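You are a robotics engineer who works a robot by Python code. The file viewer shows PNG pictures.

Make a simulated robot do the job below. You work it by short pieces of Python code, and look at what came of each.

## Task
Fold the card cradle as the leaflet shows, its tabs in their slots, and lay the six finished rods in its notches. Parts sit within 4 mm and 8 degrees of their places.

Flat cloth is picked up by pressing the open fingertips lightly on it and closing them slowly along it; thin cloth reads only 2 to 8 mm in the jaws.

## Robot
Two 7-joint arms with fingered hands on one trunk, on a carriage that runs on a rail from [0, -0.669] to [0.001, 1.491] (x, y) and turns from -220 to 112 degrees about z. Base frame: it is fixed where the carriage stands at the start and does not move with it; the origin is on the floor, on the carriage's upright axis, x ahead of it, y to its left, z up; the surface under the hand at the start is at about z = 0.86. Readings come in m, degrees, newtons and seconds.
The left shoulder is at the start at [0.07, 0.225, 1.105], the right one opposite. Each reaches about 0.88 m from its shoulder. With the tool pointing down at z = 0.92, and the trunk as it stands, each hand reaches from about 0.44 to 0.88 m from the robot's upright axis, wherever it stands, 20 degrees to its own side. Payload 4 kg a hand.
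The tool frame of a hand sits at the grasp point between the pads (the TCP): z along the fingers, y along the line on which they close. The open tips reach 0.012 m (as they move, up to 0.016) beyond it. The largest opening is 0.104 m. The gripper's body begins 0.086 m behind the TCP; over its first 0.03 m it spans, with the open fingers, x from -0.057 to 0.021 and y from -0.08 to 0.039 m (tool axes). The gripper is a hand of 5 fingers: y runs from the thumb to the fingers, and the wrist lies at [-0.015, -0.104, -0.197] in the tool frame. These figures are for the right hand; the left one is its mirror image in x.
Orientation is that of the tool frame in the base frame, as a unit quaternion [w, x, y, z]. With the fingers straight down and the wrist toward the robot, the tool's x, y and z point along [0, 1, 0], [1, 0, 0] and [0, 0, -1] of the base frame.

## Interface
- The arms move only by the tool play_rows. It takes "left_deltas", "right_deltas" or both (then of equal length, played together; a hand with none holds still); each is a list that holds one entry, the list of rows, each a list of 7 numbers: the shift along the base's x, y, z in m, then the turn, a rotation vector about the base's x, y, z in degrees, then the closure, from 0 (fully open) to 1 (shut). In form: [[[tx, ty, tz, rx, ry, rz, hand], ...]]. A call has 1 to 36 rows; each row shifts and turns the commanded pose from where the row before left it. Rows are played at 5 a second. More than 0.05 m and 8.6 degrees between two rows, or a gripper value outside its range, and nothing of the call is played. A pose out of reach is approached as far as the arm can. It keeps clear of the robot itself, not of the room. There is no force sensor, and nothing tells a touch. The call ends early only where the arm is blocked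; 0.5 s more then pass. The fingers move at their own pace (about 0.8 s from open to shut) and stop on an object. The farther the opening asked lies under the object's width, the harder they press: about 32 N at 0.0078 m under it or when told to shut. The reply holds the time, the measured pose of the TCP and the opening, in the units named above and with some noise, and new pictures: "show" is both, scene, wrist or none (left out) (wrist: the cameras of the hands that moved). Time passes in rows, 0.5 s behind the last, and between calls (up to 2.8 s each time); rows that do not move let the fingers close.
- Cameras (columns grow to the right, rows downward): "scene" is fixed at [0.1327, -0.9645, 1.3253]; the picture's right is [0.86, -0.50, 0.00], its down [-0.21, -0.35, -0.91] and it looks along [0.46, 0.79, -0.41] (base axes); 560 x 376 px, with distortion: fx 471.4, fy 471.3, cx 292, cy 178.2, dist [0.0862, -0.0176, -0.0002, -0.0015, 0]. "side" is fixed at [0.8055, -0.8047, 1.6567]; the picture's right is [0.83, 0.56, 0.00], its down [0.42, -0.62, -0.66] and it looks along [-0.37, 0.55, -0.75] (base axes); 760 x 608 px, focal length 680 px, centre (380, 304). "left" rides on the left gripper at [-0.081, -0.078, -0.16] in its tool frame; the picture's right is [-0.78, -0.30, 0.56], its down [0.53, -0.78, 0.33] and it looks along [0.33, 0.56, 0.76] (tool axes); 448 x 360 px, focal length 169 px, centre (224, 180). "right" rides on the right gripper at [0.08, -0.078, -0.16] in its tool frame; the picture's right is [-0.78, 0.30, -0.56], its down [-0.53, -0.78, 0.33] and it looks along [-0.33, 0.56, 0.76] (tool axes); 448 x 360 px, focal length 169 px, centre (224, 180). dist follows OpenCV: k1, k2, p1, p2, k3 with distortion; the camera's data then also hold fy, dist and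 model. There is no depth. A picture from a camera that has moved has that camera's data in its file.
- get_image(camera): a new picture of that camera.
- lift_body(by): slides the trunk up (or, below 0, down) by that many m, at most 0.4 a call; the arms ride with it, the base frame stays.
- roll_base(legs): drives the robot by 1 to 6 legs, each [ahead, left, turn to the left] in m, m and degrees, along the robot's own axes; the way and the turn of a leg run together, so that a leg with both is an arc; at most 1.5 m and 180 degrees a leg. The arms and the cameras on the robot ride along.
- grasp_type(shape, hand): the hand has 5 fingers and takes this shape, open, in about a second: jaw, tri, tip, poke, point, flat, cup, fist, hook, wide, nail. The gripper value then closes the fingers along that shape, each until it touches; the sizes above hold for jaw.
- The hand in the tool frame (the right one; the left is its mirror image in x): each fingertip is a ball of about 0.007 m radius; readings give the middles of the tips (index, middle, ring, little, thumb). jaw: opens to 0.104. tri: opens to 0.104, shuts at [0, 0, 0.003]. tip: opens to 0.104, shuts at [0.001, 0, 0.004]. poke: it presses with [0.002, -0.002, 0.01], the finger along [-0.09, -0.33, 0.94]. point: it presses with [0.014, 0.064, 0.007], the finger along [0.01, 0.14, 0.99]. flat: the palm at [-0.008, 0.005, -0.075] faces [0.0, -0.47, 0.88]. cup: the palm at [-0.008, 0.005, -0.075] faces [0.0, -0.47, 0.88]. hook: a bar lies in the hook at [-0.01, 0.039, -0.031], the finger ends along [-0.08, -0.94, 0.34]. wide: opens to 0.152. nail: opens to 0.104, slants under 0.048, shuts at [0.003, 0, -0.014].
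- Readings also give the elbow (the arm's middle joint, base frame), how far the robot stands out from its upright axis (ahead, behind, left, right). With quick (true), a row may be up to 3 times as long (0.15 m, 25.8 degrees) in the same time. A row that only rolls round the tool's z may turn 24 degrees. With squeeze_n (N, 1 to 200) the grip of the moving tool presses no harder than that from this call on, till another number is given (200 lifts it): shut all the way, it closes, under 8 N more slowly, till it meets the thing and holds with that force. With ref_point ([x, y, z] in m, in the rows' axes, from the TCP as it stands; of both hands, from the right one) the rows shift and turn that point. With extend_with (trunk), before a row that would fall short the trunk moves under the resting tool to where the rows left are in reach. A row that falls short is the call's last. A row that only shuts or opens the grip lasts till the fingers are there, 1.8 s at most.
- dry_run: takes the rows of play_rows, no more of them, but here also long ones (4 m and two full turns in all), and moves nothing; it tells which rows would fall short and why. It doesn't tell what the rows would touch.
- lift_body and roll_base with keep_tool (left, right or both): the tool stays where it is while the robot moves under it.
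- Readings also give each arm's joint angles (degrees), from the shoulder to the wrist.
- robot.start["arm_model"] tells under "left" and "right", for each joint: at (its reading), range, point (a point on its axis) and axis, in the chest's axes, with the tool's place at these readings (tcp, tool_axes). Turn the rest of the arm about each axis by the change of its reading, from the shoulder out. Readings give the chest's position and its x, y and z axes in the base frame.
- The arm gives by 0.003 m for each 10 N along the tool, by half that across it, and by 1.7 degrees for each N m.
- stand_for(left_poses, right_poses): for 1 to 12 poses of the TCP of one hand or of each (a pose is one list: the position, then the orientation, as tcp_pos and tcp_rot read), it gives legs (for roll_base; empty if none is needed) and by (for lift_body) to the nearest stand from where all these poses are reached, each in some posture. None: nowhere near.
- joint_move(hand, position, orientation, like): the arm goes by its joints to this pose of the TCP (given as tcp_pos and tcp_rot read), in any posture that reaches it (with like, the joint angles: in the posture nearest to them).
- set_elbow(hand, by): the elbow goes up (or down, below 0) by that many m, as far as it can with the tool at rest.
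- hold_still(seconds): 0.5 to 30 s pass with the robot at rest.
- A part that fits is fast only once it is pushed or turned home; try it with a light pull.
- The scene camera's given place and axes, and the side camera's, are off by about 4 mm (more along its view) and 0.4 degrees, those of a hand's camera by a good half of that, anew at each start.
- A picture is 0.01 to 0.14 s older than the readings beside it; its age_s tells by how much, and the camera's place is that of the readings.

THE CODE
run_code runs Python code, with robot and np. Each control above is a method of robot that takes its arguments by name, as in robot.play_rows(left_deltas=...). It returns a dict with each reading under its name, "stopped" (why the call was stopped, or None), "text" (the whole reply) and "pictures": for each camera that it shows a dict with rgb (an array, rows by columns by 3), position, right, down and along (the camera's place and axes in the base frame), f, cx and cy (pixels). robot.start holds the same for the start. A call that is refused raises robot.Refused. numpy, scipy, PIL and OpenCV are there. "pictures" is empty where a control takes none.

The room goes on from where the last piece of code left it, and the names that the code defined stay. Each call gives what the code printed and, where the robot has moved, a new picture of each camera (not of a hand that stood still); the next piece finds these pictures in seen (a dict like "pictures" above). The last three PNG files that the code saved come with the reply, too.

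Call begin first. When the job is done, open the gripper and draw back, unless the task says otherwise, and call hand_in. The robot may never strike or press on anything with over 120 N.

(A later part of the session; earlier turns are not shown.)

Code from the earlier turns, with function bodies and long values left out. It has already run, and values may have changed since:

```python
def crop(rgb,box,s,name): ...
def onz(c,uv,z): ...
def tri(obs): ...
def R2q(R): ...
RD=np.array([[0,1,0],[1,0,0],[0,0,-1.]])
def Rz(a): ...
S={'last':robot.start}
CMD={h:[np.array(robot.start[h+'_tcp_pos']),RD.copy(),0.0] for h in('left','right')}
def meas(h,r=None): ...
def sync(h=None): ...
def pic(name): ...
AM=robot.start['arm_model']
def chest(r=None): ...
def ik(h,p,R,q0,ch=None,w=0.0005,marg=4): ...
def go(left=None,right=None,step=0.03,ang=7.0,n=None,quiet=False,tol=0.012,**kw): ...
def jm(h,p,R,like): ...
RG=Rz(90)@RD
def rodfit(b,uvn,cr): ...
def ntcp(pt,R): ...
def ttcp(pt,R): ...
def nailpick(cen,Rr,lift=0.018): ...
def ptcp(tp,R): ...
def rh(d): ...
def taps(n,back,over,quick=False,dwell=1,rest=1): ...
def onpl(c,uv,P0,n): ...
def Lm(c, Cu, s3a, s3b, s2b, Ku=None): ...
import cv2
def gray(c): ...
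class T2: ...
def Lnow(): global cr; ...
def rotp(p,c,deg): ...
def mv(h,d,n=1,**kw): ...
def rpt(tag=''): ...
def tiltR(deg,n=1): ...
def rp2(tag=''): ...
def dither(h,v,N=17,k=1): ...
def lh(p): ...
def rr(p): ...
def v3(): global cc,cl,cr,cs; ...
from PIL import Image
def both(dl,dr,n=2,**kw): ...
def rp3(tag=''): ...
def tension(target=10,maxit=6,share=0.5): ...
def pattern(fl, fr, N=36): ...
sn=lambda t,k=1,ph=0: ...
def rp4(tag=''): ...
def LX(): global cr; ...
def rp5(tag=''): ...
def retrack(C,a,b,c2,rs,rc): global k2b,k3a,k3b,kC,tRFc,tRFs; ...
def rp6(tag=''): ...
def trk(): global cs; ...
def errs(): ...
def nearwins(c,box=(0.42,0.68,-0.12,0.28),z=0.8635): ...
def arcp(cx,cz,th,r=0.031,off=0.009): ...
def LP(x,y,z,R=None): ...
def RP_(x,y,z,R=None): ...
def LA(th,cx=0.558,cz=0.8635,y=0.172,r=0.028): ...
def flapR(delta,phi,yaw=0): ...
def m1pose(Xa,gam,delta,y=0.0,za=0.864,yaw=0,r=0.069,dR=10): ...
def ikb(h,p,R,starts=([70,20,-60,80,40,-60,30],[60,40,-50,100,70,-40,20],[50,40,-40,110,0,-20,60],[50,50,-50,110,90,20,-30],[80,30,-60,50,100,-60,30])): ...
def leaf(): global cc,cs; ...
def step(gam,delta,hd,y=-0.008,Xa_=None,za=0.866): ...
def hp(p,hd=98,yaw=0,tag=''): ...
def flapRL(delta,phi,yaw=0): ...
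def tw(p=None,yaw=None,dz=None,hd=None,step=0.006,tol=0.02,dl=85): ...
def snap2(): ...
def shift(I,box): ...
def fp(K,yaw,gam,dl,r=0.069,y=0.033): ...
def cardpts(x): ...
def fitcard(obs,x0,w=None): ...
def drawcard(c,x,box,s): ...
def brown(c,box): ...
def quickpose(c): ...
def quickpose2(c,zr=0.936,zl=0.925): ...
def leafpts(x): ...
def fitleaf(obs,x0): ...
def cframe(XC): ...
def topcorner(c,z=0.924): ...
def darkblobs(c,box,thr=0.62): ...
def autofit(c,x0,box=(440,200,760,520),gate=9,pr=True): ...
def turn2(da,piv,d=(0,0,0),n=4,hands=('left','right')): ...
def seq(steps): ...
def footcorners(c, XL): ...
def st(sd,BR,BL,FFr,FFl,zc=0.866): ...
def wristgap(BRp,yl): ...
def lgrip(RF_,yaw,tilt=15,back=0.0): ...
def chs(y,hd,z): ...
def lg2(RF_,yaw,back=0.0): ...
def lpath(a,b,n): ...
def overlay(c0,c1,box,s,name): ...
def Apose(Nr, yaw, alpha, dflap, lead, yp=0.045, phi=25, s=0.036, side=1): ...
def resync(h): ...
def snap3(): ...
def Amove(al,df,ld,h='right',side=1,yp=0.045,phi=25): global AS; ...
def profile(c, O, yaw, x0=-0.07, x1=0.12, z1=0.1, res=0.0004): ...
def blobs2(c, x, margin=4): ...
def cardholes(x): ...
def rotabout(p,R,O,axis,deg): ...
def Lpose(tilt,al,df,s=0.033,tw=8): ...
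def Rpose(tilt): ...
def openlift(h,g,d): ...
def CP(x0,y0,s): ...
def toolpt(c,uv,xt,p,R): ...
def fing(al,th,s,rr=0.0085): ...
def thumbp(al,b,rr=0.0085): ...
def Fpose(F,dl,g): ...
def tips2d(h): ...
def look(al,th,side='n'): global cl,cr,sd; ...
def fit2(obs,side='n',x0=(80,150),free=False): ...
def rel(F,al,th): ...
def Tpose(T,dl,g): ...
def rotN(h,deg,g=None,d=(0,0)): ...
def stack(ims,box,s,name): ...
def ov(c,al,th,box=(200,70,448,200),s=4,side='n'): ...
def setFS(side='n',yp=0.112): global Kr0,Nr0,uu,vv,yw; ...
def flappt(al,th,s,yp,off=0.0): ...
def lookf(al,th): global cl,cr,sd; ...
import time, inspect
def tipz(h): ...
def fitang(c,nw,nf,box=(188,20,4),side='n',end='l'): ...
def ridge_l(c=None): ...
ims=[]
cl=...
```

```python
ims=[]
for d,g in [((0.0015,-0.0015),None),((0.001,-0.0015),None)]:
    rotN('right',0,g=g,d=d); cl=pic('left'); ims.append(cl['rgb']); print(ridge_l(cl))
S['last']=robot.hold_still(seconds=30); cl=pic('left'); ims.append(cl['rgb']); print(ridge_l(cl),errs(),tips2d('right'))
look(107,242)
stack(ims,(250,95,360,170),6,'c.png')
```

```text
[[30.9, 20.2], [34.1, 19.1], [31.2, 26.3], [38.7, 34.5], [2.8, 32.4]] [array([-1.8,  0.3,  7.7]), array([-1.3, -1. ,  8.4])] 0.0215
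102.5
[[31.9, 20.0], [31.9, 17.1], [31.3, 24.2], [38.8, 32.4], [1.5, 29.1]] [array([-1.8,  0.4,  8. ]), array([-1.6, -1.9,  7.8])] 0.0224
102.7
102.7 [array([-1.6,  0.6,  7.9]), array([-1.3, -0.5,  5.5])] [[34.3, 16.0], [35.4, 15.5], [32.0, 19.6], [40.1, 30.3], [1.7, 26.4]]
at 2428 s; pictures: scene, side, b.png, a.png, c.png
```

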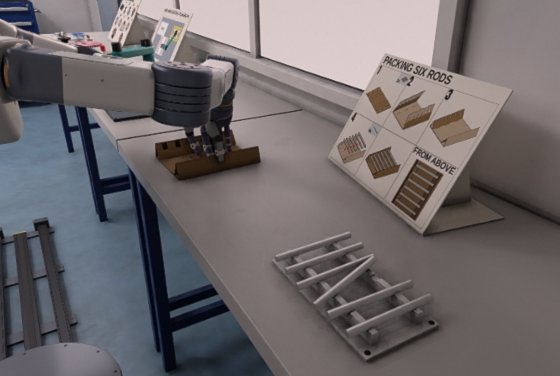

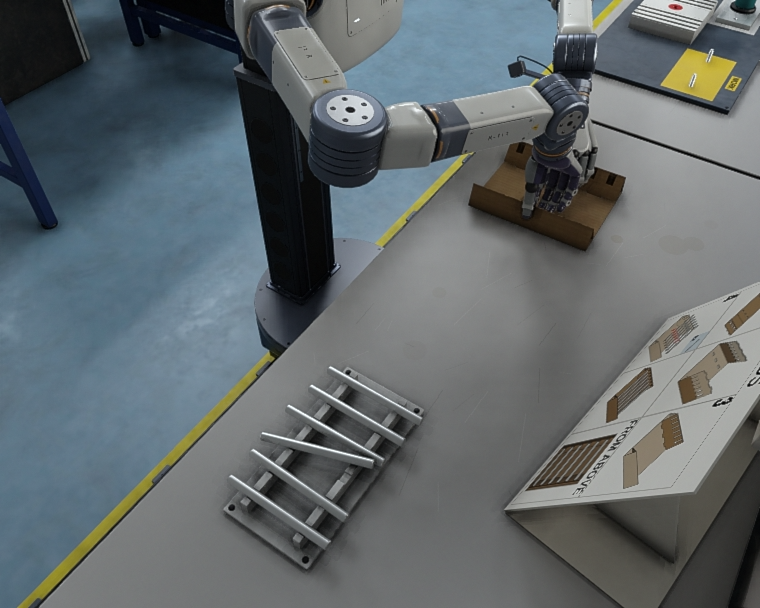

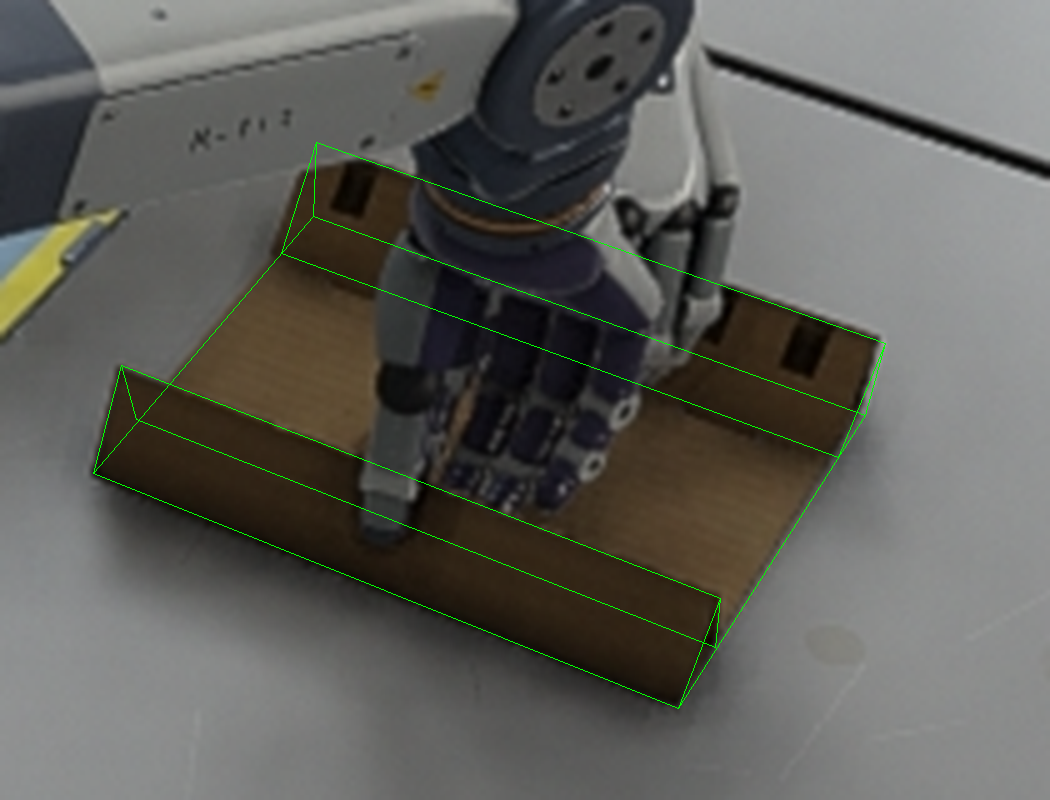

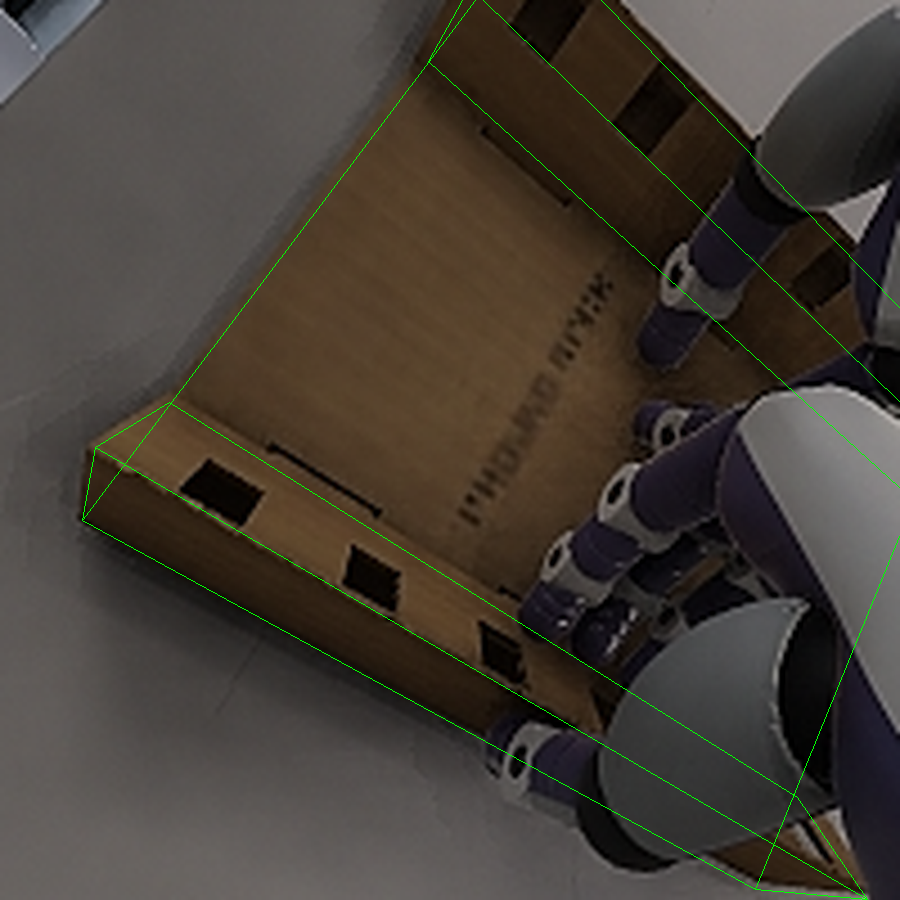

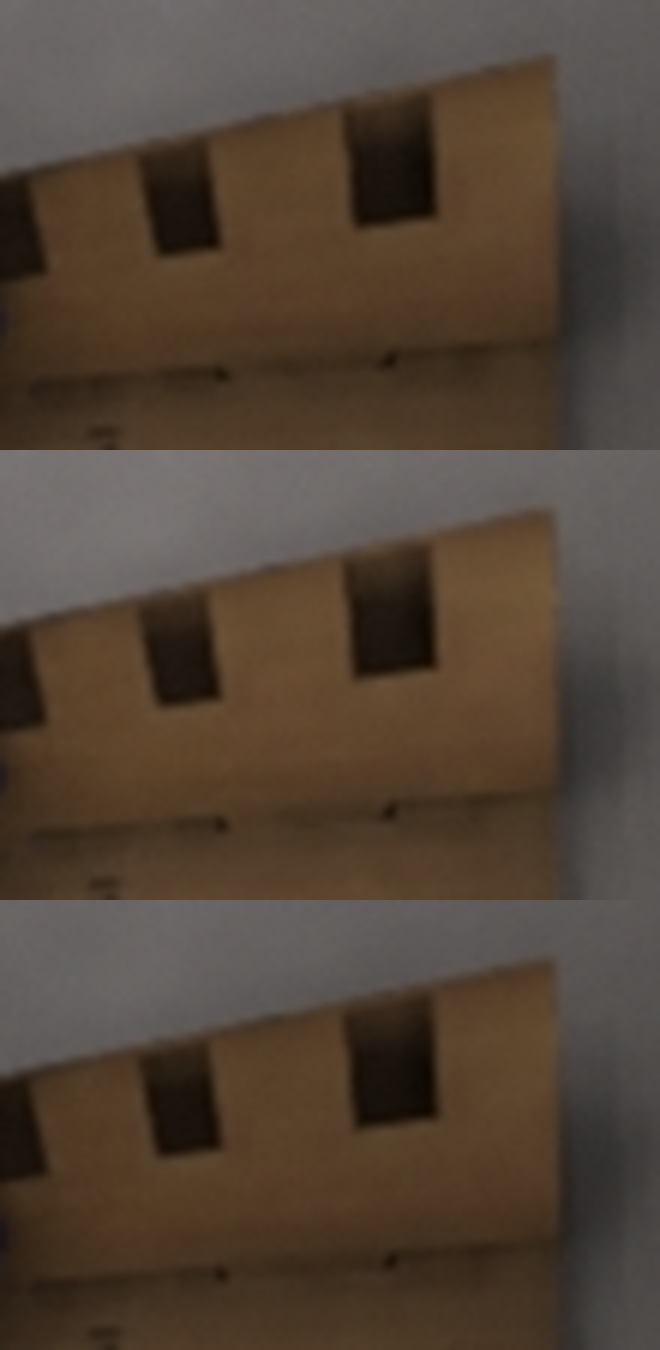

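```python
ims=[]
rotN('right',0,d=(-0.002,0.003)); 
rotN('right',0,g=0.66); cl=pic('left'); ims.append(cl['rgb']); print(ridge_l(cl))
mv('right',[0,0,0.02],n=2); mv('right',[0,0,0.03],n=2); cl=pic('left'); ims.append(cl['rgb']); print(ridge_l(cl))
S['last']=robot.hold_still(seconds=20); cl=pic('left'); ims.append(cl['rgb']); print(ridge_l(cl))
look(106,241)
stack(ims,(250,95,360,170),6,'c.png')
```

```text
[[32.4, 17.0], [34.8, 15.8], [32.1, 19.6], [38.2, 31.1], [0.5, 28.1]] [array([-1.2, -1.2,  6.4]), array([-0.8, -0.4,  3.5])] 0.022
[[39.7, 11.9], [43.3, 11.0], [42.3, 15.6], [48.9, 26.2], [-7.6, 29.3]] [array([-1.2,  1.5,  6.4]), array([-1.8,  0.5,  2.1])] 0.037
103.4
103.5
102.5
at 2452 s; pictures: scene, right, side, b.png, a.png, c.png
```

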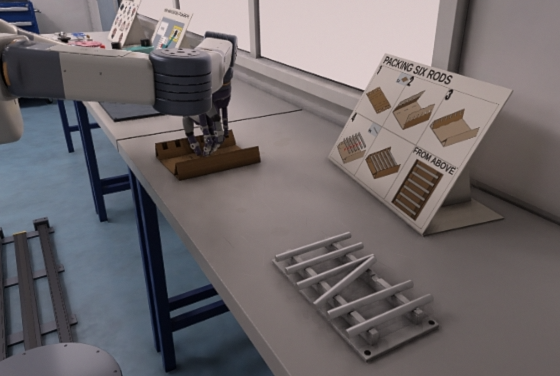

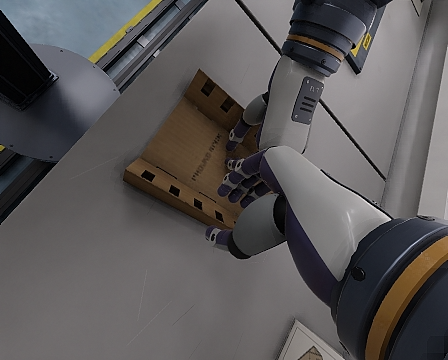

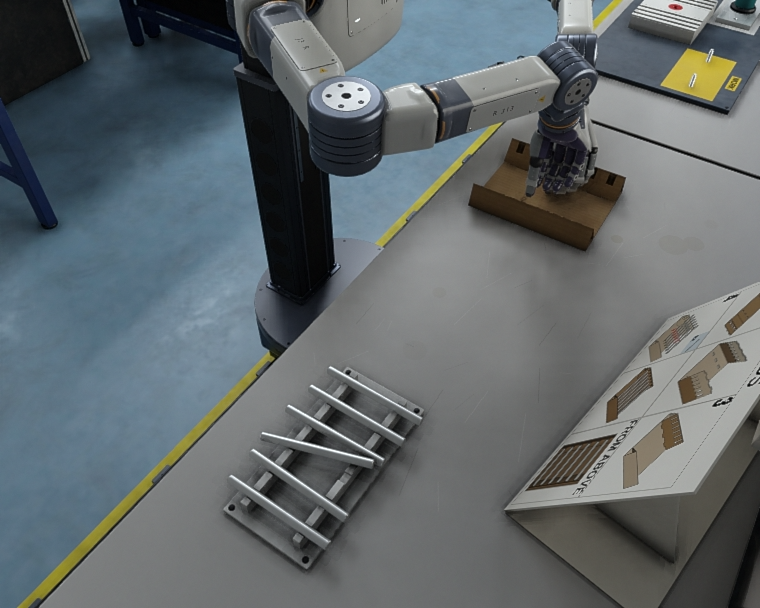

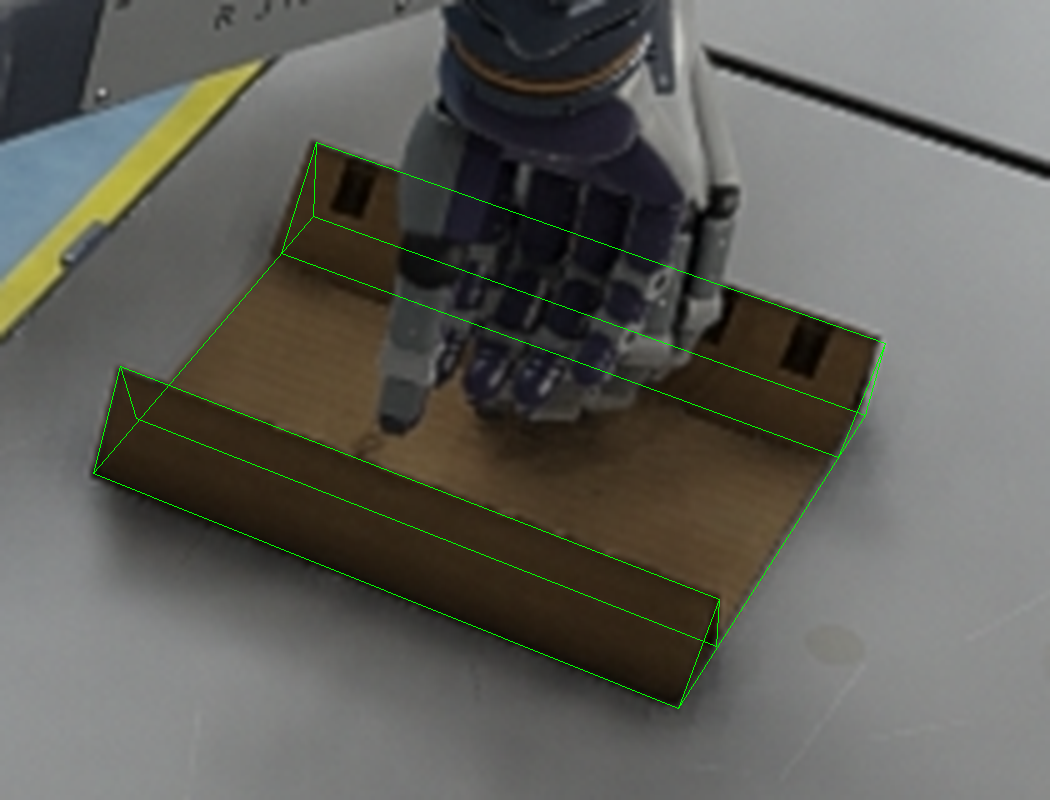

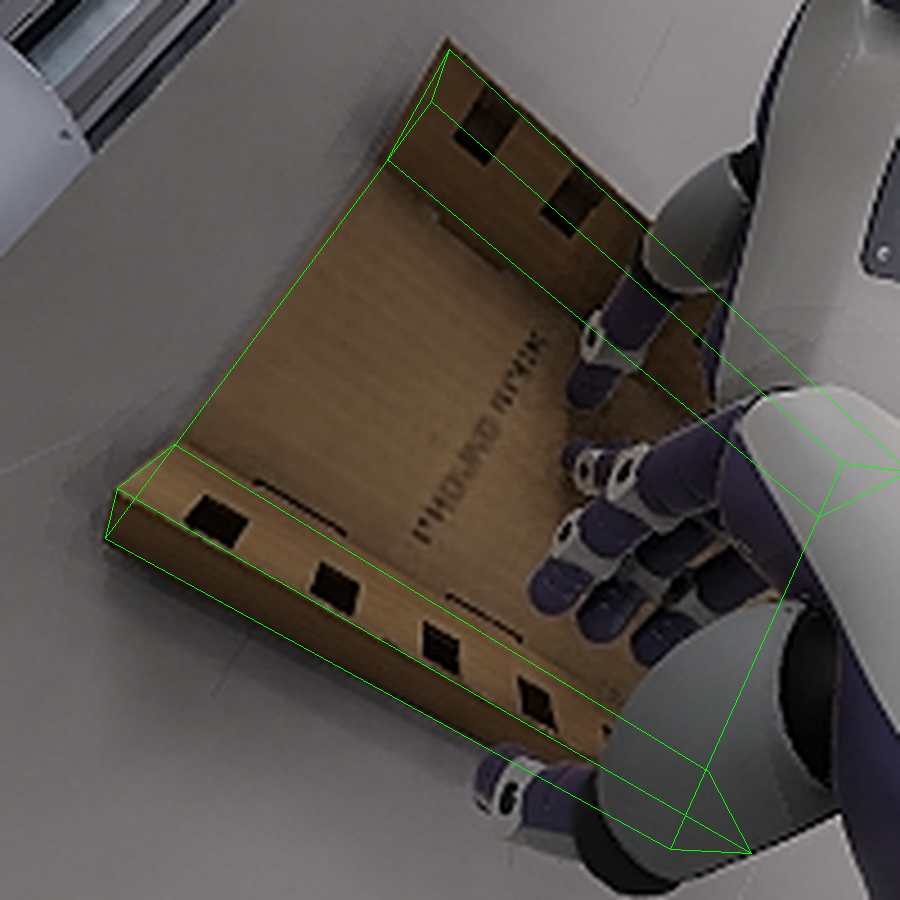

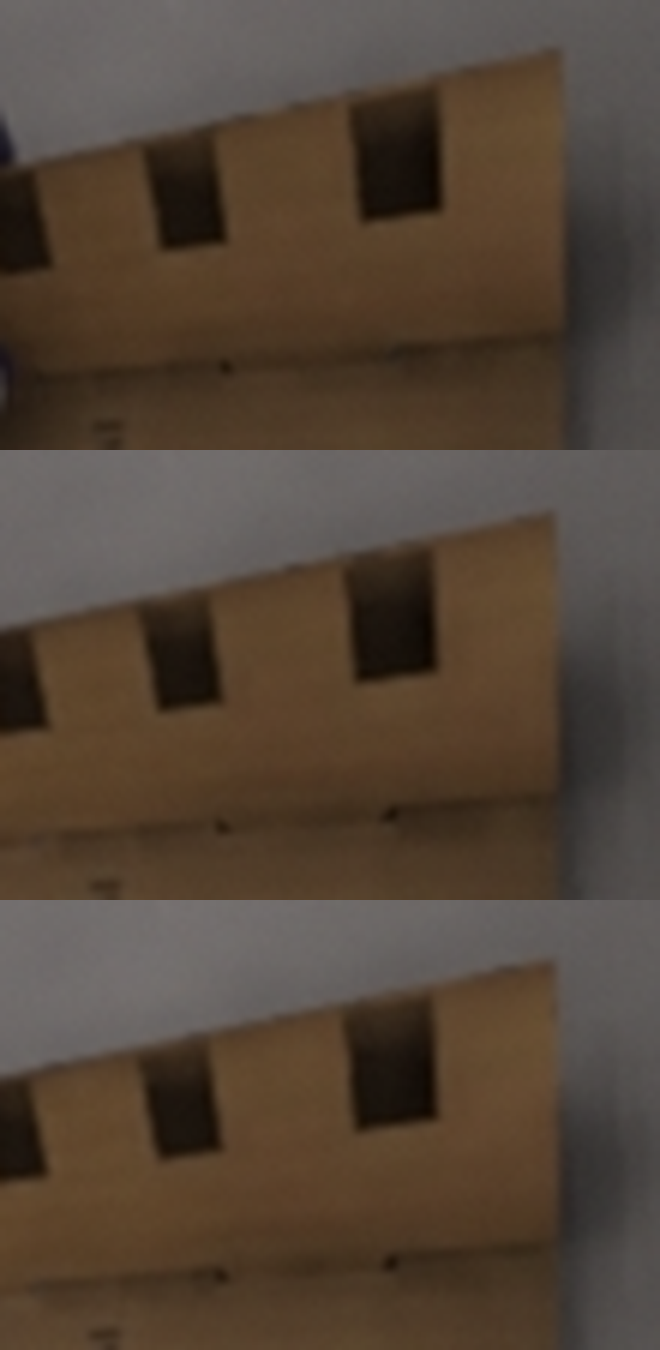

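```python
mv('left',[0,0,0.014],n=2)
mv('right',[0,-0.02,0.0],n=2)
robot.hold_still(seconds=2)
serL=[];serR=[];serS=[]
def grab():
    serL.append(pic('left')['rgb']);serR.append(pic('right')['rgb']);serS.append(pic('side')['rgb'])
grab()
t0=time.time()
for k in range(3):
    S['last']=robot.hold_still(seconds=30); grab()
print(time.time()-t0)
def subshift(a,b,box):
    x0,y0,x1,y1=box
    A=cv2.cvtColor(a,cv2.COLOR_RGB2GRAY).astype(np.float32)[y0:y1,x0:x1]; B=cv2.cvtColor(b,cv2.COLOR_RGB2GRAY).astype(np.float32)[y0:y1,x0:x1]
    W=np.eye(2,3,dtype=np.float32)
    try:
        cc,W=cv2.findTransformECC(A,B,W,cv2.MOTION_TRANSLATION,(cv2.TERM_CRITERIA_EPS|cv2.TERM_CRITERIA_COUNT,100,1e-6),None,3)
    except cv2.error: return [np.nan,np.nan]
    return np.round(W[:,2],2).tolist()
Image.fromarray(serL[-1]).resize((1344,1080),Image.LANCZOS).save('a.png')
```

```text
36.62401747703552
at 2547 s; pictures: scene, right, left, side, a.png
```

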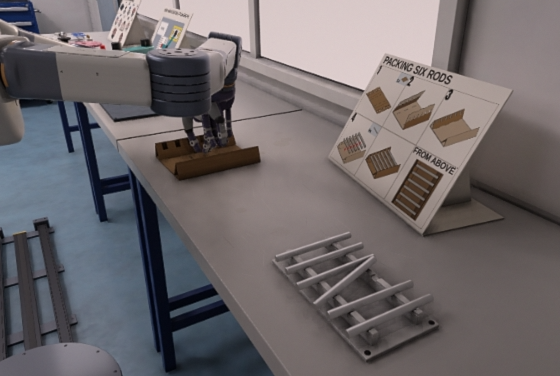

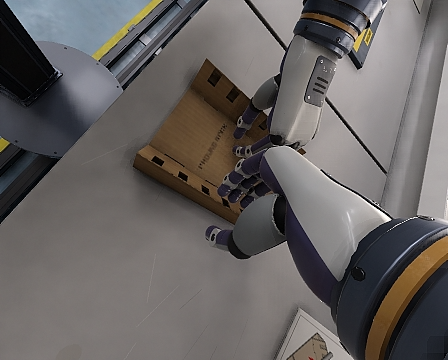

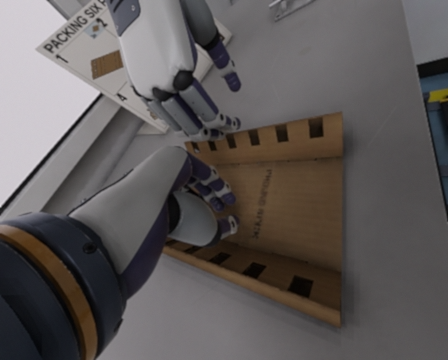

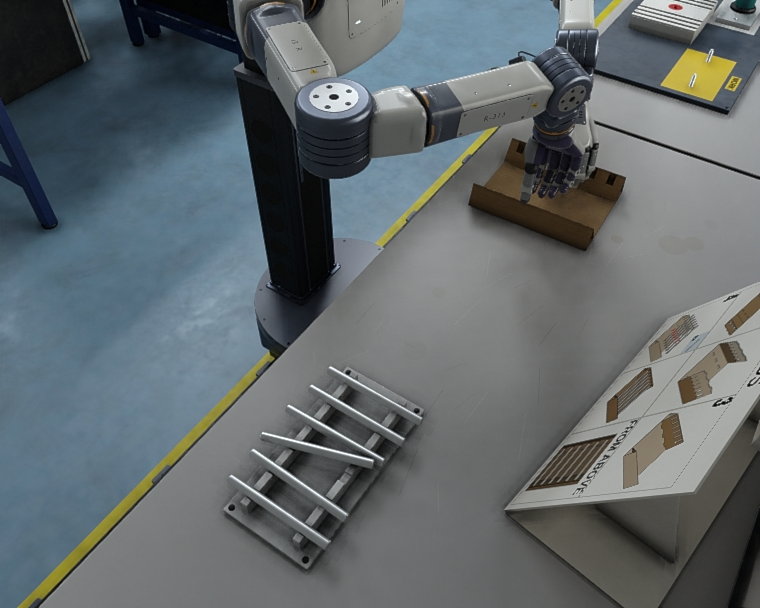

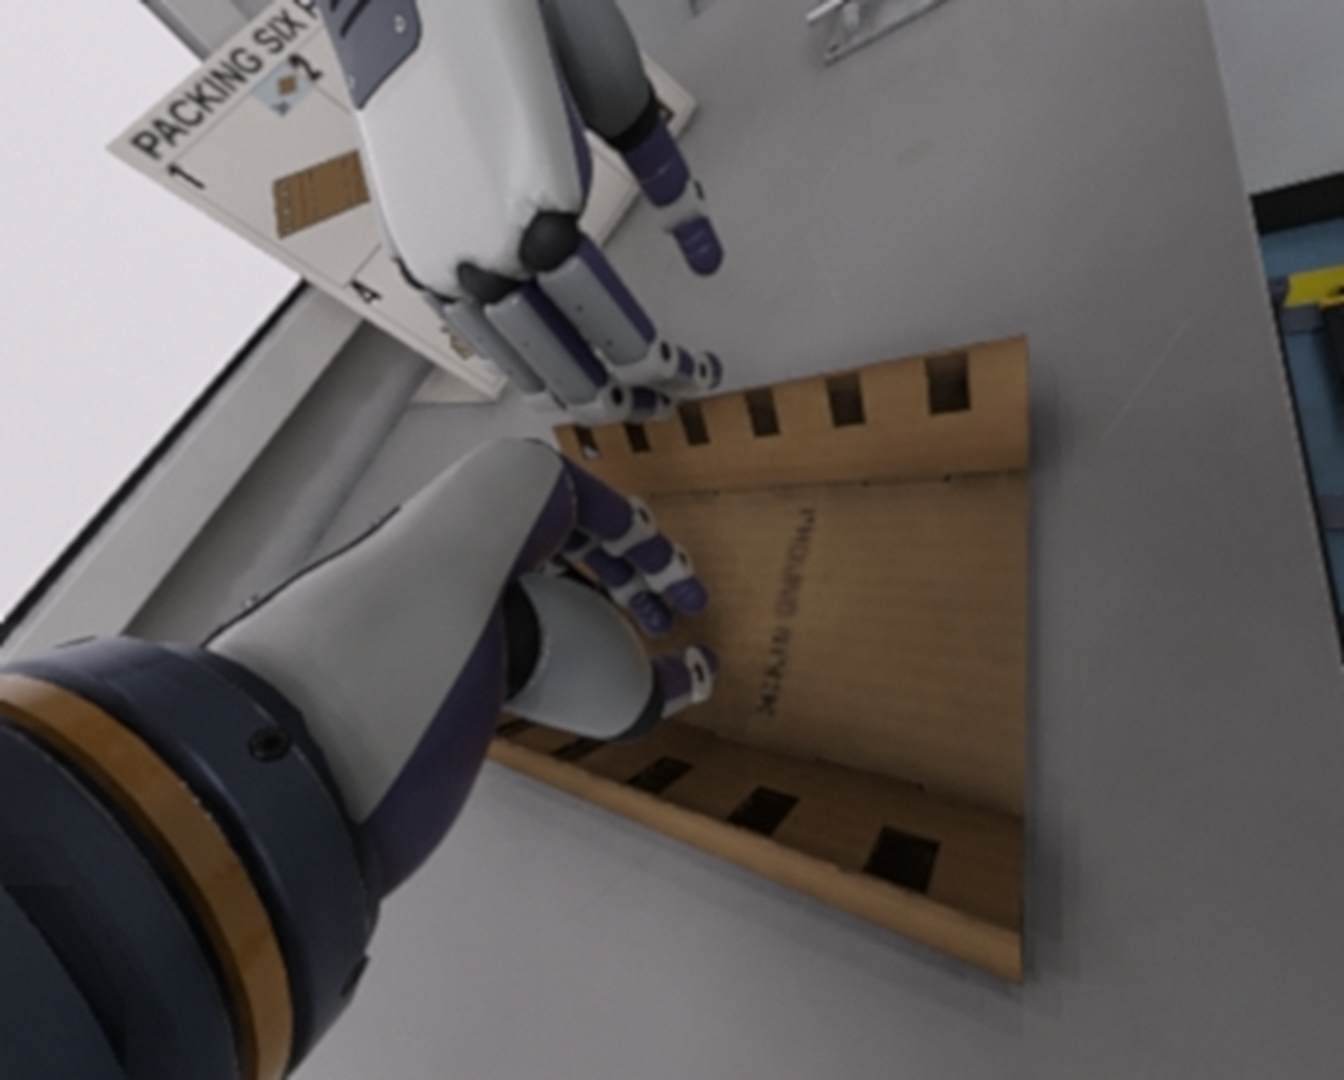

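```python
for k in range(4):
    S['last']=robot.hold_still(seconds=30); grab()
for i in range(1,len(serL)):
    b=np.array(subshift(serL[0],serL[i],(245,165,280,240)))
    print(i,'base',b,'near',np.round(subshift(serL[0],serL[i],(295,105,350,145))-b,2),'far',np.round(subshift(serL[0],serL[i],(280,268,348,332))-b,2),
      '| R near',subshift(serR[0],serR[i],(128,140,190,190)),'far',subshift(serR[0],serR[i],(192,52,242,108)))
```

```text
1 base [ 0.02 -0.01] near [-0.01 -0.01] far [-0.03 -0.01] | R near [-0.0, 0.019999999552965164] far [0.029999999329447746, 0.009999999776482582]
2 base [ 0.   -0.02] near [ 0.02 -0.01] far [0.02 0.  ] | R near [0.0, 0.009999999776482582] far [0.0, 0.0]
3 base [ 0.05 -0.02] near [-0.01  0.01] far [-0.05  0.01] | R near [-0.009999999776482582, 0.029999999329447746] far [0.0, 0.019999999552965164]
4 base [ 0.03 -0.02] near [0.02 0.  ] far [-0.03  0.01] | R near [0.009999999776482582, 0.029999999329447746] far [0.009999999776482582, 0.019999999552965164]
5 base [ 0.01 -0.03] near [0.   0.01] far [0.02 0.04] | R near [0.009999999776482582, -0.009999999776482582] far [0.009999999776482582, 0.019999999552965164]
6 base [-0.  0.] near [ 0.02 -0.02] far [0.02 0.01] | R near [-0.029999999329447746, 0.0] far [0.029999999329447746, 0.019999999552965164]
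7 base [ 0.01 -0.02] near [0.04 0.02] far [0.01 0.03] | R near [0.0, 0.0] far [0.0, 0.0]
at 2667 s; pictures: scene, side
```

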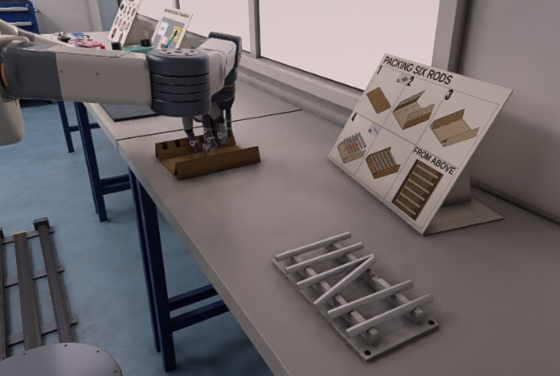

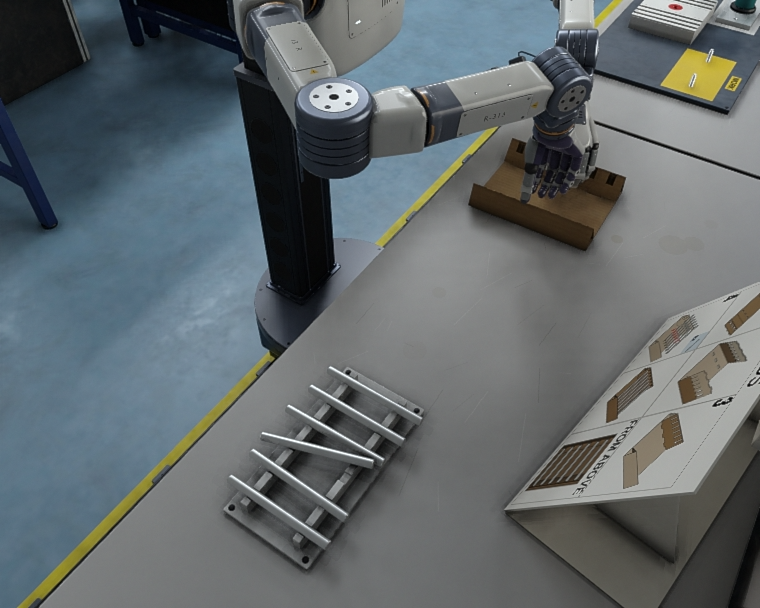

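```python
go(left=(CMD['left'][0]+[0,0,0.09],CMD['left'][1],0.9),right=(CMD['right'][0]+[0,-0.03,0.07],CMD['right'][1],0.66),quiet=True,tol=0.02)
print(S['last']['text'])
P_=[list(p)+list(R2q(R)) for p,R in [((0.511,-0.381,0.89),RG),((0.511,-0.583,0.89),RG),((0.511,-0.583,0.98),RG),((0.608,0.157,0.895),RD),((0.433,0.155,0.895),RD),((0.433,0.155,0.96),RD)]]
print(robot.stand_for(right_poses=P_)['text'])
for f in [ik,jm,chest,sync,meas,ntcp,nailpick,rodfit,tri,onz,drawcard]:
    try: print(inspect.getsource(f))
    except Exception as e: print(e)
```

```text
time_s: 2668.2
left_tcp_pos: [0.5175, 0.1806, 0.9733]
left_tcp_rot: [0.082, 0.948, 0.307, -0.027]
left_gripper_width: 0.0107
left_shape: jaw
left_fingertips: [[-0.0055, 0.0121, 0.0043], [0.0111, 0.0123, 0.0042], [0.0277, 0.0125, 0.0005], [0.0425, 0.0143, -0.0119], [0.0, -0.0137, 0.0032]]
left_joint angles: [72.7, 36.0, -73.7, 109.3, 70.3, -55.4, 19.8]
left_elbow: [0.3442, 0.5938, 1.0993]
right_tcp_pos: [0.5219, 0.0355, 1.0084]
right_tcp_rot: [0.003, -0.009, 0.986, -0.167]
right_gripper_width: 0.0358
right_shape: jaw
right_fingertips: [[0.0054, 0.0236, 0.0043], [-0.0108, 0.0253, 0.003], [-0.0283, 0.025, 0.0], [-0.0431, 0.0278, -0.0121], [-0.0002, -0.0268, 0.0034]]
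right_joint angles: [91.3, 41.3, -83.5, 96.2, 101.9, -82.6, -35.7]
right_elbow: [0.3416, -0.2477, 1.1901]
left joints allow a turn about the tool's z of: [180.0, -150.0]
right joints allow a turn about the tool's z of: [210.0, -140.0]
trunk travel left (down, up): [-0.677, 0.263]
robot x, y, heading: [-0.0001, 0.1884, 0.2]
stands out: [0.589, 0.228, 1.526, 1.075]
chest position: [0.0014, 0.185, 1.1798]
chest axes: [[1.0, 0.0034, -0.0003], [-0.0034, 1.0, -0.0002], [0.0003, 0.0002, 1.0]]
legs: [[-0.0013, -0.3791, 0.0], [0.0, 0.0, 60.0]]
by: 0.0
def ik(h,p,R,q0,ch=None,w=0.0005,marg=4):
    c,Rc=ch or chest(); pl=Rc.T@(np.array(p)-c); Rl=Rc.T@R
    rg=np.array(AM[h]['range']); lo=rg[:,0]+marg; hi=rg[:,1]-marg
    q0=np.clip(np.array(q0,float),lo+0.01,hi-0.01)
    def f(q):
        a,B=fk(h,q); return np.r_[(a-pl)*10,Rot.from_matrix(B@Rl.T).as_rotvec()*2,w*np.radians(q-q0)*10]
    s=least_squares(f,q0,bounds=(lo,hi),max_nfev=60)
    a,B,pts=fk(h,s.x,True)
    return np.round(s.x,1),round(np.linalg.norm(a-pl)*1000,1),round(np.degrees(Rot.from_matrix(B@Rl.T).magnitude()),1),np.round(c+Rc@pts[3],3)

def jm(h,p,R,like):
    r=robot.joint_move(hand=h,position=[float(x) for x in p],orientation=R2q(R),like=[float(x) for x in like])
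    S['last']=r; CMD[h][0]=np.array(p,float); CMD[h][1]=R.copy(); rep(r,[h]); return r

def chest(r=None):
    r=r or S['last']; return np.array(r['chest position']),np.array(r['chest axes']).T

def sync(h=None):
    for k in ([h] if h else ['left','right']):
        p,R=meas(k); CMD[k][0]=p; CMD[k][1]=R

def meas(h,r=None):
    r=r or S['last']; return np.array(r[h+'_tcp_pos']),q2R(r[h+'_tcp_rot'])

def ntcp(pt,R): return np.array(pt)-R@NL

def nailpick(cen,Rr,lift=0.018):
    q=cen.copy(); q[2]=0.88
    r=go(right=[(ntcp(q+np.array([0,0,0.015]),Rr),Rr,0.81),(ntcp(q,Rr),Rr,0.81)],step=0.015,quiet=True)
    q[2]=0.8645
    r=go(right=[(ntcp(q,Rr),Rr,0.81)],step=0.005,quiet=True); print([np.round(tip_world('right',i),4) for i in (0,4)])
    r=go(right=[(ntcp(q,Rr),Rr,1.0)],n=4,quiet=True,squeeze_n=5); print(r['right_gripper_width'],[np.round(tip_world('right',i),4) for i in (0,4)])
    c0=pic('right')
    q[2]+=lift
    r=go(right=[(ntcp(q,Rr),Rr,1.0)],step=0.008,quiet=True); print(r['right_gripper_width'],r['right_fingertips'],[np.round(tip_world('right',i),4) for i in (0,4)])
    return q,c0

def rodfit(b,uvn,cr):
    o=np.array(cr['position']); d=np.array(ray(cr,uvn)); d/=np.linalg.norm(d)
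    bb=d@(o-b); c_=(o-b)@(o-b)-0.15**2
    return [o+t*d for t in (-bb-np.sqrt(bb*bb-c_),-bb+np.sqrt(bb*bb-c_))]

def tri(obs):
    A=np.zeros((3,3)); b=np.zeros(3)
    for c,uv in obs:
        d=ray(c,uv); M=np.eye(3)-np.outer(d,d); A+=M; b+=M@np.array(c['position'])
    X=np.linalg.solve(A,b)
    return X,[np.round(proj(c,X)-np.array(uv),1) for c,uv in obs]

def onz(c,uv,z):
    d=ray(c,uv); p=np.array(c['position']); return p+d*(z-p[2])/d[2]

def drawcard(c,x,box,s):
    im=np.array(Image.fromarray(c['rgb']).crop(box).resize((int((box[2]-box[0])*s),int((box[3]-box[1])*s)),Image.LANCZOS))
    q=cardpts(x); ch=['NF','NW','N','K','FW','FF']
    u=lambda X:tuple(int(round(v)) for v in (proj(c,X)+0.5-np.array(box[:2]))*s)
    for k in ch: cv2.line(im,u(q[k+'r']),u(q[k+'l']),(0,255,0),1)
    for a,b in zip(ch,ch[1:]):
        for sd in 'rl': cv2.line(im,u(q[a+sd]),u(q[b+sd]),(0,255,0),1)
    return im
at 2668 s; pictures: scene, right, left, side
```

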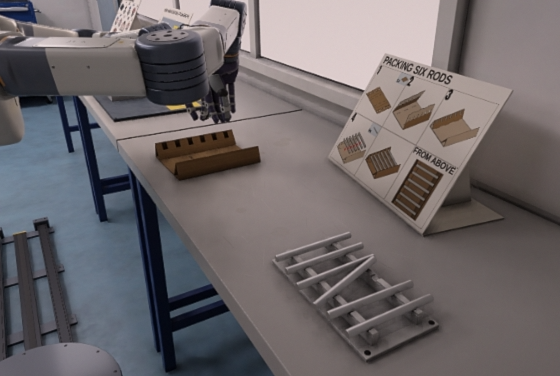

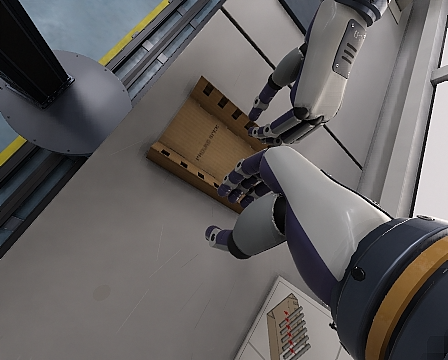

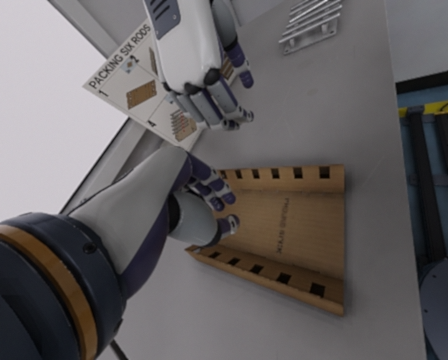

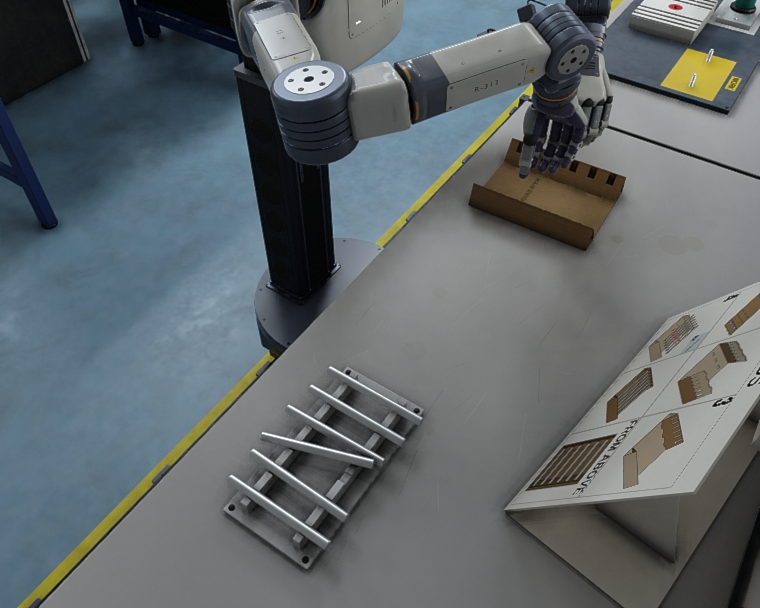

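```python
print(np.array(AM['right']['range']).round(0).tolist())
qn=np.array(S['last']['right_joint angles'])
def ch_at(y,hd=0,z=1.18): return np.array([0.0014,y,z]),Rz(hd)
def margin(h,q):
    rg=np.array(AM[h]['range']); return np.round(np.minimum(q-rg[:,0],rg[:,1]-q).min(),0)
for yc,hd in [(0.185,0),(0.1,0),(0.0,0),(-0.1,0),(-0.2,0),(0,20),(-0.1,30),(-0.19,60)]:
    print('--',yc,hd)
    for nm,p,R in [('r1',(0.511,-0.381,0.89),RG),('r6',(0.511,-0.583,0.89),RG),('n0',(0.608,0.157,0.895),RD),('n5',(0.433,0.155,0.895),RD),('n5up',(0.433,0.155,0.96),RD)]:
        q,e,a,el=ik('right',p,R,qn,ch_at(yc,hd),marg=8); print(nm,q,e,a,el,margin('right',q))
```

```text
[[-66.0, 170.0], [-23.0, 147.0], [-147.0, 147.0], [2.0, 144.0], [-164.0, 164.0], [-115.0, 115.0], [-172.0, 172.0]]
-- 0.185 0
r1 [  72.4   59.8  -74.4   33.8  117.9  -99.9 -116.1] 0.0 0.0 [ 0.252 -0.324  1.129] 15.0
r6 [  80.3   59.6  -92.5   10.   122.2  -92.2 -140.1] 60.8 19.5 [ 0.258 -0.323  1.147] 8.0
n0 [ 68.3  22.  -76.7  94.7  35.7 -82.7  69.6] 0.0 0.0 [ 0.373 -0.149  1.065] 32.0
n5 [  57.    25.8  -76.5  128.    26.4 -105.7   84.2] 0.0 0.0 [ 0.338 -0.17   1.012] 9.0
n5up [  76.9   26.4  -82.5  130.2   44.6 -104.4   94.6] 0.0 0.0 [ 0.377 -0.174  1.112] 11.0
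-- 0.1 0
r1 [  70.8   67.3  -77.8   61.6  123.   -87.1 -100. ] 0.0 0.0 [ 0.214 -0.431  1.135] 28.0
r6 [  78.8   55.6  -85.6   10.   118.7  -99.8 -134.9] 30.9 9.8 [ 0.276 -0.394  1.141] 8.0
n0 [ 71.6   9.  -81.   84.5  35.8 -83.4  74.2] 0.0 0.0 [ 0.394 -0.159  1.076] 32.0
n5 [  63.2   11.2  -83.2  117.    28.7 -107.    91.5] 0.0 0.0 [ 0.374 -0.171  1.03 ] 8.0
n5up [  78.2   10.7  -84.4  119.    44.4 -107.    98.6] 0.0 0.0 [ 0.402 -0.169  1.113] 8.0
-- 0.0 0
r1 [ 71.2  67.6 -79.8  79.8 121.6 -76.1 -85.5] 0.0 0.0 [ 0.213 -0.532  1.136] 39.0
r6 [  74.3   55.5  -74.2   22.6  115.  -103.5 -122. ] 0.0 0.0 [ 0.274 -0.494  1.129] 12.0
n0 [ 77.   -7.6 -87.8  66.6  40.5 -79.3  78.1] 0.0 0.0 [ 0.397 -0.16   1.106] 15.0
n5 [  64.1   -5.6  -84.3  100.    27.6 -106.5   92.2] 0.0 0.0 [ 0.375 -0.172  1.035] 8.0
n5up [  78.    -6.1  -84.7  101.9   42.5 -107.    98.1] 0.0 0.0 [ 0.4   -0.169  1.112] 8.0
-- -0.1 0
r1 [ 71.4  62.7 -80.3  91.1 116.3 -67.9 -70.8] 0.0 0.0 [ 0.237 -0.618  1.128] 47.0
r6 [  70.8   67.2  -77.7   61.1  123.   -87.3 -100.3] 0.0 0.0 [ 0.214 -0.631  1.135] 28.0
n0 [ 77.4 -15.  -90.   59.5  40.6 -70.2  81.4] 27.9 8.1 [ 0.387 -0.218  1.11 ] 8.0
n5 [ 71.1 -15.  -90.   86.7  34.5 -94.   97.5] 18.1 5.8 [ 0.377 -0.218  1.075] 8.0
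n5up [ 84.8 -15.  -90.   88.9  48.5 -93.2 101.2] 19.1 6.1 [ 0.393 -0.218  1.151] 8.0
-- -0.2 0
r1 [ 72.   53.8 -81.1  96.9 108.8 -62.  -56. ] 0.0 0.0 [ 0.279 -0.687  1.116] 47.0
r6 [ 71.2  67.6 -79.8  79.5 121.7 -76.3 -85.7] 0.0 0.0 [ 0.212 -0.732  1.136] 39.0
n0 [ 75.1 -15.  -90.   61.6  36.2 -59.1  86.1] 80.3 20.8 [ 0.384 -0.318  1.097] 8.0
n5 [ 69.4 -15.  -90.   83.8  31.7 -78.1  97.8] 64.8 19.6 [ 0.374 -0.318  1.066] 8.0
n5up [ 82.6 -15.  -90.   85.8  45.  -77.9 100.8] 65.6 19.8 [ 0.392 -0.318  1.139] 8.0
-- 0 20
r1 [  87.7  100.4 -104.    90.5  129.1  -71.   -92.1] 0.0 0.0 [ 0.22  -0.519  1.177] 35.0
r6 [  73.2   89.5  -99.8   38.8  141.3  -95.6 -126.8] 0.0 0.0 [ 0.28 -0.5   1.17] 19.0
n0 [ 70.9  20.5 -79.1  89.9  35.2 -91.3  85.5] 0.0 0.0 [ 0.469 -0.176  1.077] 24.0
n5 [  76.6   15.8  -93.5  115.6   42.3 -107.   115.4] 0.0 0.0 [ 0.473 -0.146  1.102] 8.0
n5up [  88.3   15.6  -92.6  117.6   54.9 -107.   117.7] 0.0 0.0 [ 0.481 -0.142  1.169] 8.0
-- -0.1 30
r1 [  93.5  113.  -108.3  106.4  121.8  -64.3  -79. ] 0.0 0.0 [ 0.235 -0.595  1.167] 34.0
r6 [ 103.2  115.5 -110.6   70.8  123.3  -90.  -106.7] 0.0 0.0 [ 0.224 -0.595  1.144] 25.0
n0 [ 74.3  18.5 -81.8  81.4  37.8 -91.6  90.9] 0.0 0.0 [ 0.494 -0.178  1.094] 23.0
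n5 [  78.2   11.9  -93.   104.2   45.5 -107.   118.6] 0.0 0.0 [ 0.485 -0.139  1.11 ] 8.0
n5up [  89.5   11.9  -93.4  106.1   57.2 -107.   120.3] 0.0 0.0 [ 0.492 -0.135  1.176] 8.0
-- -0.19 60
r1 [  56.   139.  -109.2  111.3  156.   -45.5 -107.5] 12.1 3.8 [ 0.334 -0.539  1.311] 8.0
r6 [  70.8  139.  -122.6   69.9  156.   -79.9 -127.9] 13.2 5.1 [ 0.318 -0.564  1.251] 8.0
n0 [ 72.1  50.2 -79.7  94.2  42.3 -95.7 102.3] 0.0 0.0 [ 0.558 -0.173  1.112] 19.0
n5 [  83.7   37.8  -98.1  111.8   54.4 -107.   133.1] 0.0 0.0 [ 0.538 -0.097  1.147] 8.0
n5up [  96.6   37.9 -101.9  113.7   65.3 -107.   133.3] 0.0 0.0 [ 0.538 -0.097  1.208] 8.0
at 2668 s; pictures: none, as the robot has not moved
```

```python
for yc,hd,zc_ in [(0.0,0,1.26),(0.0,0,1.32),(0.0,0,1.38),(-0.04,10,1.32),(-0.06,15,1.30)]:
    print('--',yc,hd,zc_)
    for nm,p,R in [('r1',(0.511,-0.381,0.89),RG),('r6',(0.511,-0.583,0.89),RG),('r6up',(0.511,-0.583,0.97),RG),('n0',(0.608,0.157,0.895),RD),('n5',(0.433,0.155,0.895),RD),('n5up',(0.433,0.155,0.96),RD)]:
        q,e,a,el=ik('right',p,R,qn,ch_at(yc,hd,zc_),marg=8); print(nm,q,e,a,el,margin('right',q))
```

```text
-- 0.0 0 1.26
r1 [ 62.2  63.6 -79.4  73.9 121.1 -70.2 -92.5] 0.0 0.0 [ 0.223 -0.521  1.184] 43.0
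r6 [  67.4   48.3  -74.1   10.   116.3  -98.5 -131.7] 4.6 1.4 [ 0.296 -0.466  1.173] 8.0
r6up [  74.3   55.5  -74.2   22.6  115.  -103.5 -122. ] 0.0 0.0 [ 0.274 -0.494  1.209] 12.0
n0 [ 69.   -9.3 -90.4  60.2  33.8 -72.5  79. ] 0.0 0.0 [ 0.382 -0.151  1.141] 14.0
n5 [ 58.6  -4.4 -91.6  94.7  21.9 -97.8  94.8] 0.0 0.0 [ 0.359 -0.179  1.084] 17.0
n5up [  69.4   -5.1  -91.    99.3   33.2 -101.6   98.6] 0.0 0.0 [ 0.387 -0.175  1.141] 13.0
-- 0.0 0 1.32
r1 [ 55.3  58.9 -77.3  66.7 120.6 -67.4 -98.3] 0.0 0.0 [ 0.232 -0.506  1.214] 43.0
r6 [  61.3   46.9  -75.5   10.   120.9  -91.2 -134.5] 12.5 4.0 [ 0.29  -0.46   1.206] 8.0
r6up [  69.6   48.7  -73.8   10.   114.9 -100.7 -130.8] 2.4 0.8 [ 0.297 -0.468  1.242] 8.0
n0 [ 64.1 -11.8 -93.5  51.9  30.8 -65.4  80. ] 0.0 0.0 [ 0.366 -0.136  1.175] 11.0
n5 [ 52.4  -4.3 -94.   88.4  15.6 -91.5  94.5] 0.0 0.0 [ 0.338 -0.18   1.113] 19.0
n5up [ 59.4  -4.4 -91.5  95.1  22.7 -98.2  95.1] 0.0 0.0 [ 0.362 -0.179  1.148] 17.0
-- 0.0 0 1.38
r1 [  49.2   52.4  -74.2   56.6  119.8  -66.3 -104.9] 0.0 0.0 [ 0.244 -0.483  1.239] 44.0
r6 [  55.6   45.2  -77.5   10.   125.9  -83.3 -137.2] 22.6 7.2 [ 0.283 -0.452  1.241] 8.0
r6up [  63.3   47.4  -74.9   10.   119.3  -93.7 -133.5] 9.6 3.1 [ 0.292 -0.462  1.275] 8.0
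n0 [ 56.3 -15.  -90.   41.3  22.7 -57.8  77.8] 2.6 0.7 [ 0.34  -0.118  1.2  ] 8.0
n5 [ 44.8  -4.8 -93.5  80.1   8.1 -84.5  92.8] 0.0 0.0 [ 0.308 -0.176  1.14 ] 18.0
n5up [ 52.6  -4.2 -93.5  89.   15.8 -92.2  94.2] 0.0 0.0 [ 0.339 -0.18   1.174] 19.0
-- -0.04 10 1.32
r1 [ 54.3  73.4 -85.5  79.7 129.  -55.6 -97.3] 0.0 0.0 [ 0.259 -0.548  1.253] 35.0
r6 [  47.2   65.   -70.    30.1  130.2  -86.9 -127.8] 0.0 0.0 [ 0.282 -0.524  1.216] 28.0
r6up [  60.    76.   -81.5   45.8  133.6  -87.  -119.3] 0.0 0.0 [ 0.254 -0.554  1.272] 28.0
n0 [ 64.1  -4.5 -91.1  56.5  29.5 -69.9  85.2] 0.0 0.0 [ 0.4   -0.151  1.172] 18.0
n5 [ 52.6  -1.  -91.5  88.3  16.2 -94.9  99.3] 0.0 0.0 [ 0.37  -0.177  1.113] 20.0
n5up [  61.6   -0.9  -91.4   95.    25.5 -100.7  101.9] 0.0 0.0 [ 0.399 -0.173  1.158] 14.0
-- -0.06 15 1.3
r1 [ 60.5  81.6 -94.1  87.3 132.7 -51.2 -96.2] 0.0 0.0 [ 0.271 -0.566  1.265] 31.0
r6 [  49.    78.5  -85.4   46.3  145.2  -78.4 -126.2] 0.0 0.0 [ 0.277 -0.56   1.244] 19.0
r6up [  69.8   86.9  -96.2   56.7  139.6  -82.4 -117.5] 0.0 0.0 [ 0.249 -0.577  1.285] 24.0
n0 [ 65.5   0.1 -89.1  61.4  30.1 -74.3  87.1] 0.0 0.0 [ 0.421 -0.161  1.159] 23.0
n5 [ 58.1   1.  -93.2  90.6  22.4 -97.4 104.9] 0.0 0.0 [ 0.402 -0.171  1.119] 18.0
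n5up [  64.5    1.2  -90.2   96.6   29.  -103.6  104.9] 0.0 0.0 [ 0.421 -0.167  1.154] 11.0
at 2668 s; pictures: none, as the robot has not moved
```

```python
go(right=((0.50,-0.10,1.0),RD,0.66),quiet=True,tol=0.02)
S['last']=robot.lift_body(by=0.13); print(S['last']['stopped'])
S['last']=robot.roll_base(legs=[[0,-0.228,0],[0,0,10]]); sync(); print(S['last']['text'])
```

```text
None
time_s: 2676.5
left_tcp_pos: [0.5114, 0.0442, 1.1033]
left_tcp_rot: [0.084, 0.917, 0.388, -0.02]
left_gripper_width: 0.0107
left_shape: jaw
left_fingertips: [[-0.0055, 0.0121, 0.0043], [0.0111, 0.0123, 0.0042], [0.0277, 0.0125, 0.0005], [0.0425, 0.0143, -0.0119], [0.0, -0.0137, 0.0032]]
left_joint angles: [72.6, 36.1, -74.3, 109.2, 69.9, -54.7, 19.9]
left_elbow: [0.2645, 0.4215, 1.2329]
right_tcp_pos: [0.5403, -0.2305, 1.1338]
right_tcp_rot: [0.001, 0.643, 0.766, 0.0]
right_gripper_width: 0.0358
right_shape: jaw
right_fingertips: [[0.0054, 0.0236, 0.0043], [-0.0108, 0.0253, 0.003], [-0.0283, 0.025, 0.0], [-0.0431, 0.0278, -0.0121], [-0.0002, -0.0268, 0.0034]]
right_joint angles: [87.7, 73.1, -84.0, 126.9, 60.8, -72.2, 58.0]
right_elbow: [0.2801, -0.5419, 1.3114]
trunk travel left (down, up): [-0.809, 0.131]
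robot x, y, heading: [-0.0006, -0.0417, 10.1]
stands out: [0.585, 0.275, 1.746, 0.857]
chest position: [-0.0006, -0.0401, 1.3149]
chest axes: [[0.9841, 0.1777, 0.0], [-0.1777, 0.9841, -0.0006], [-0.0001, 0.0006, 1.0]]
at 2677 s; pictures: scene, right, left, side
```

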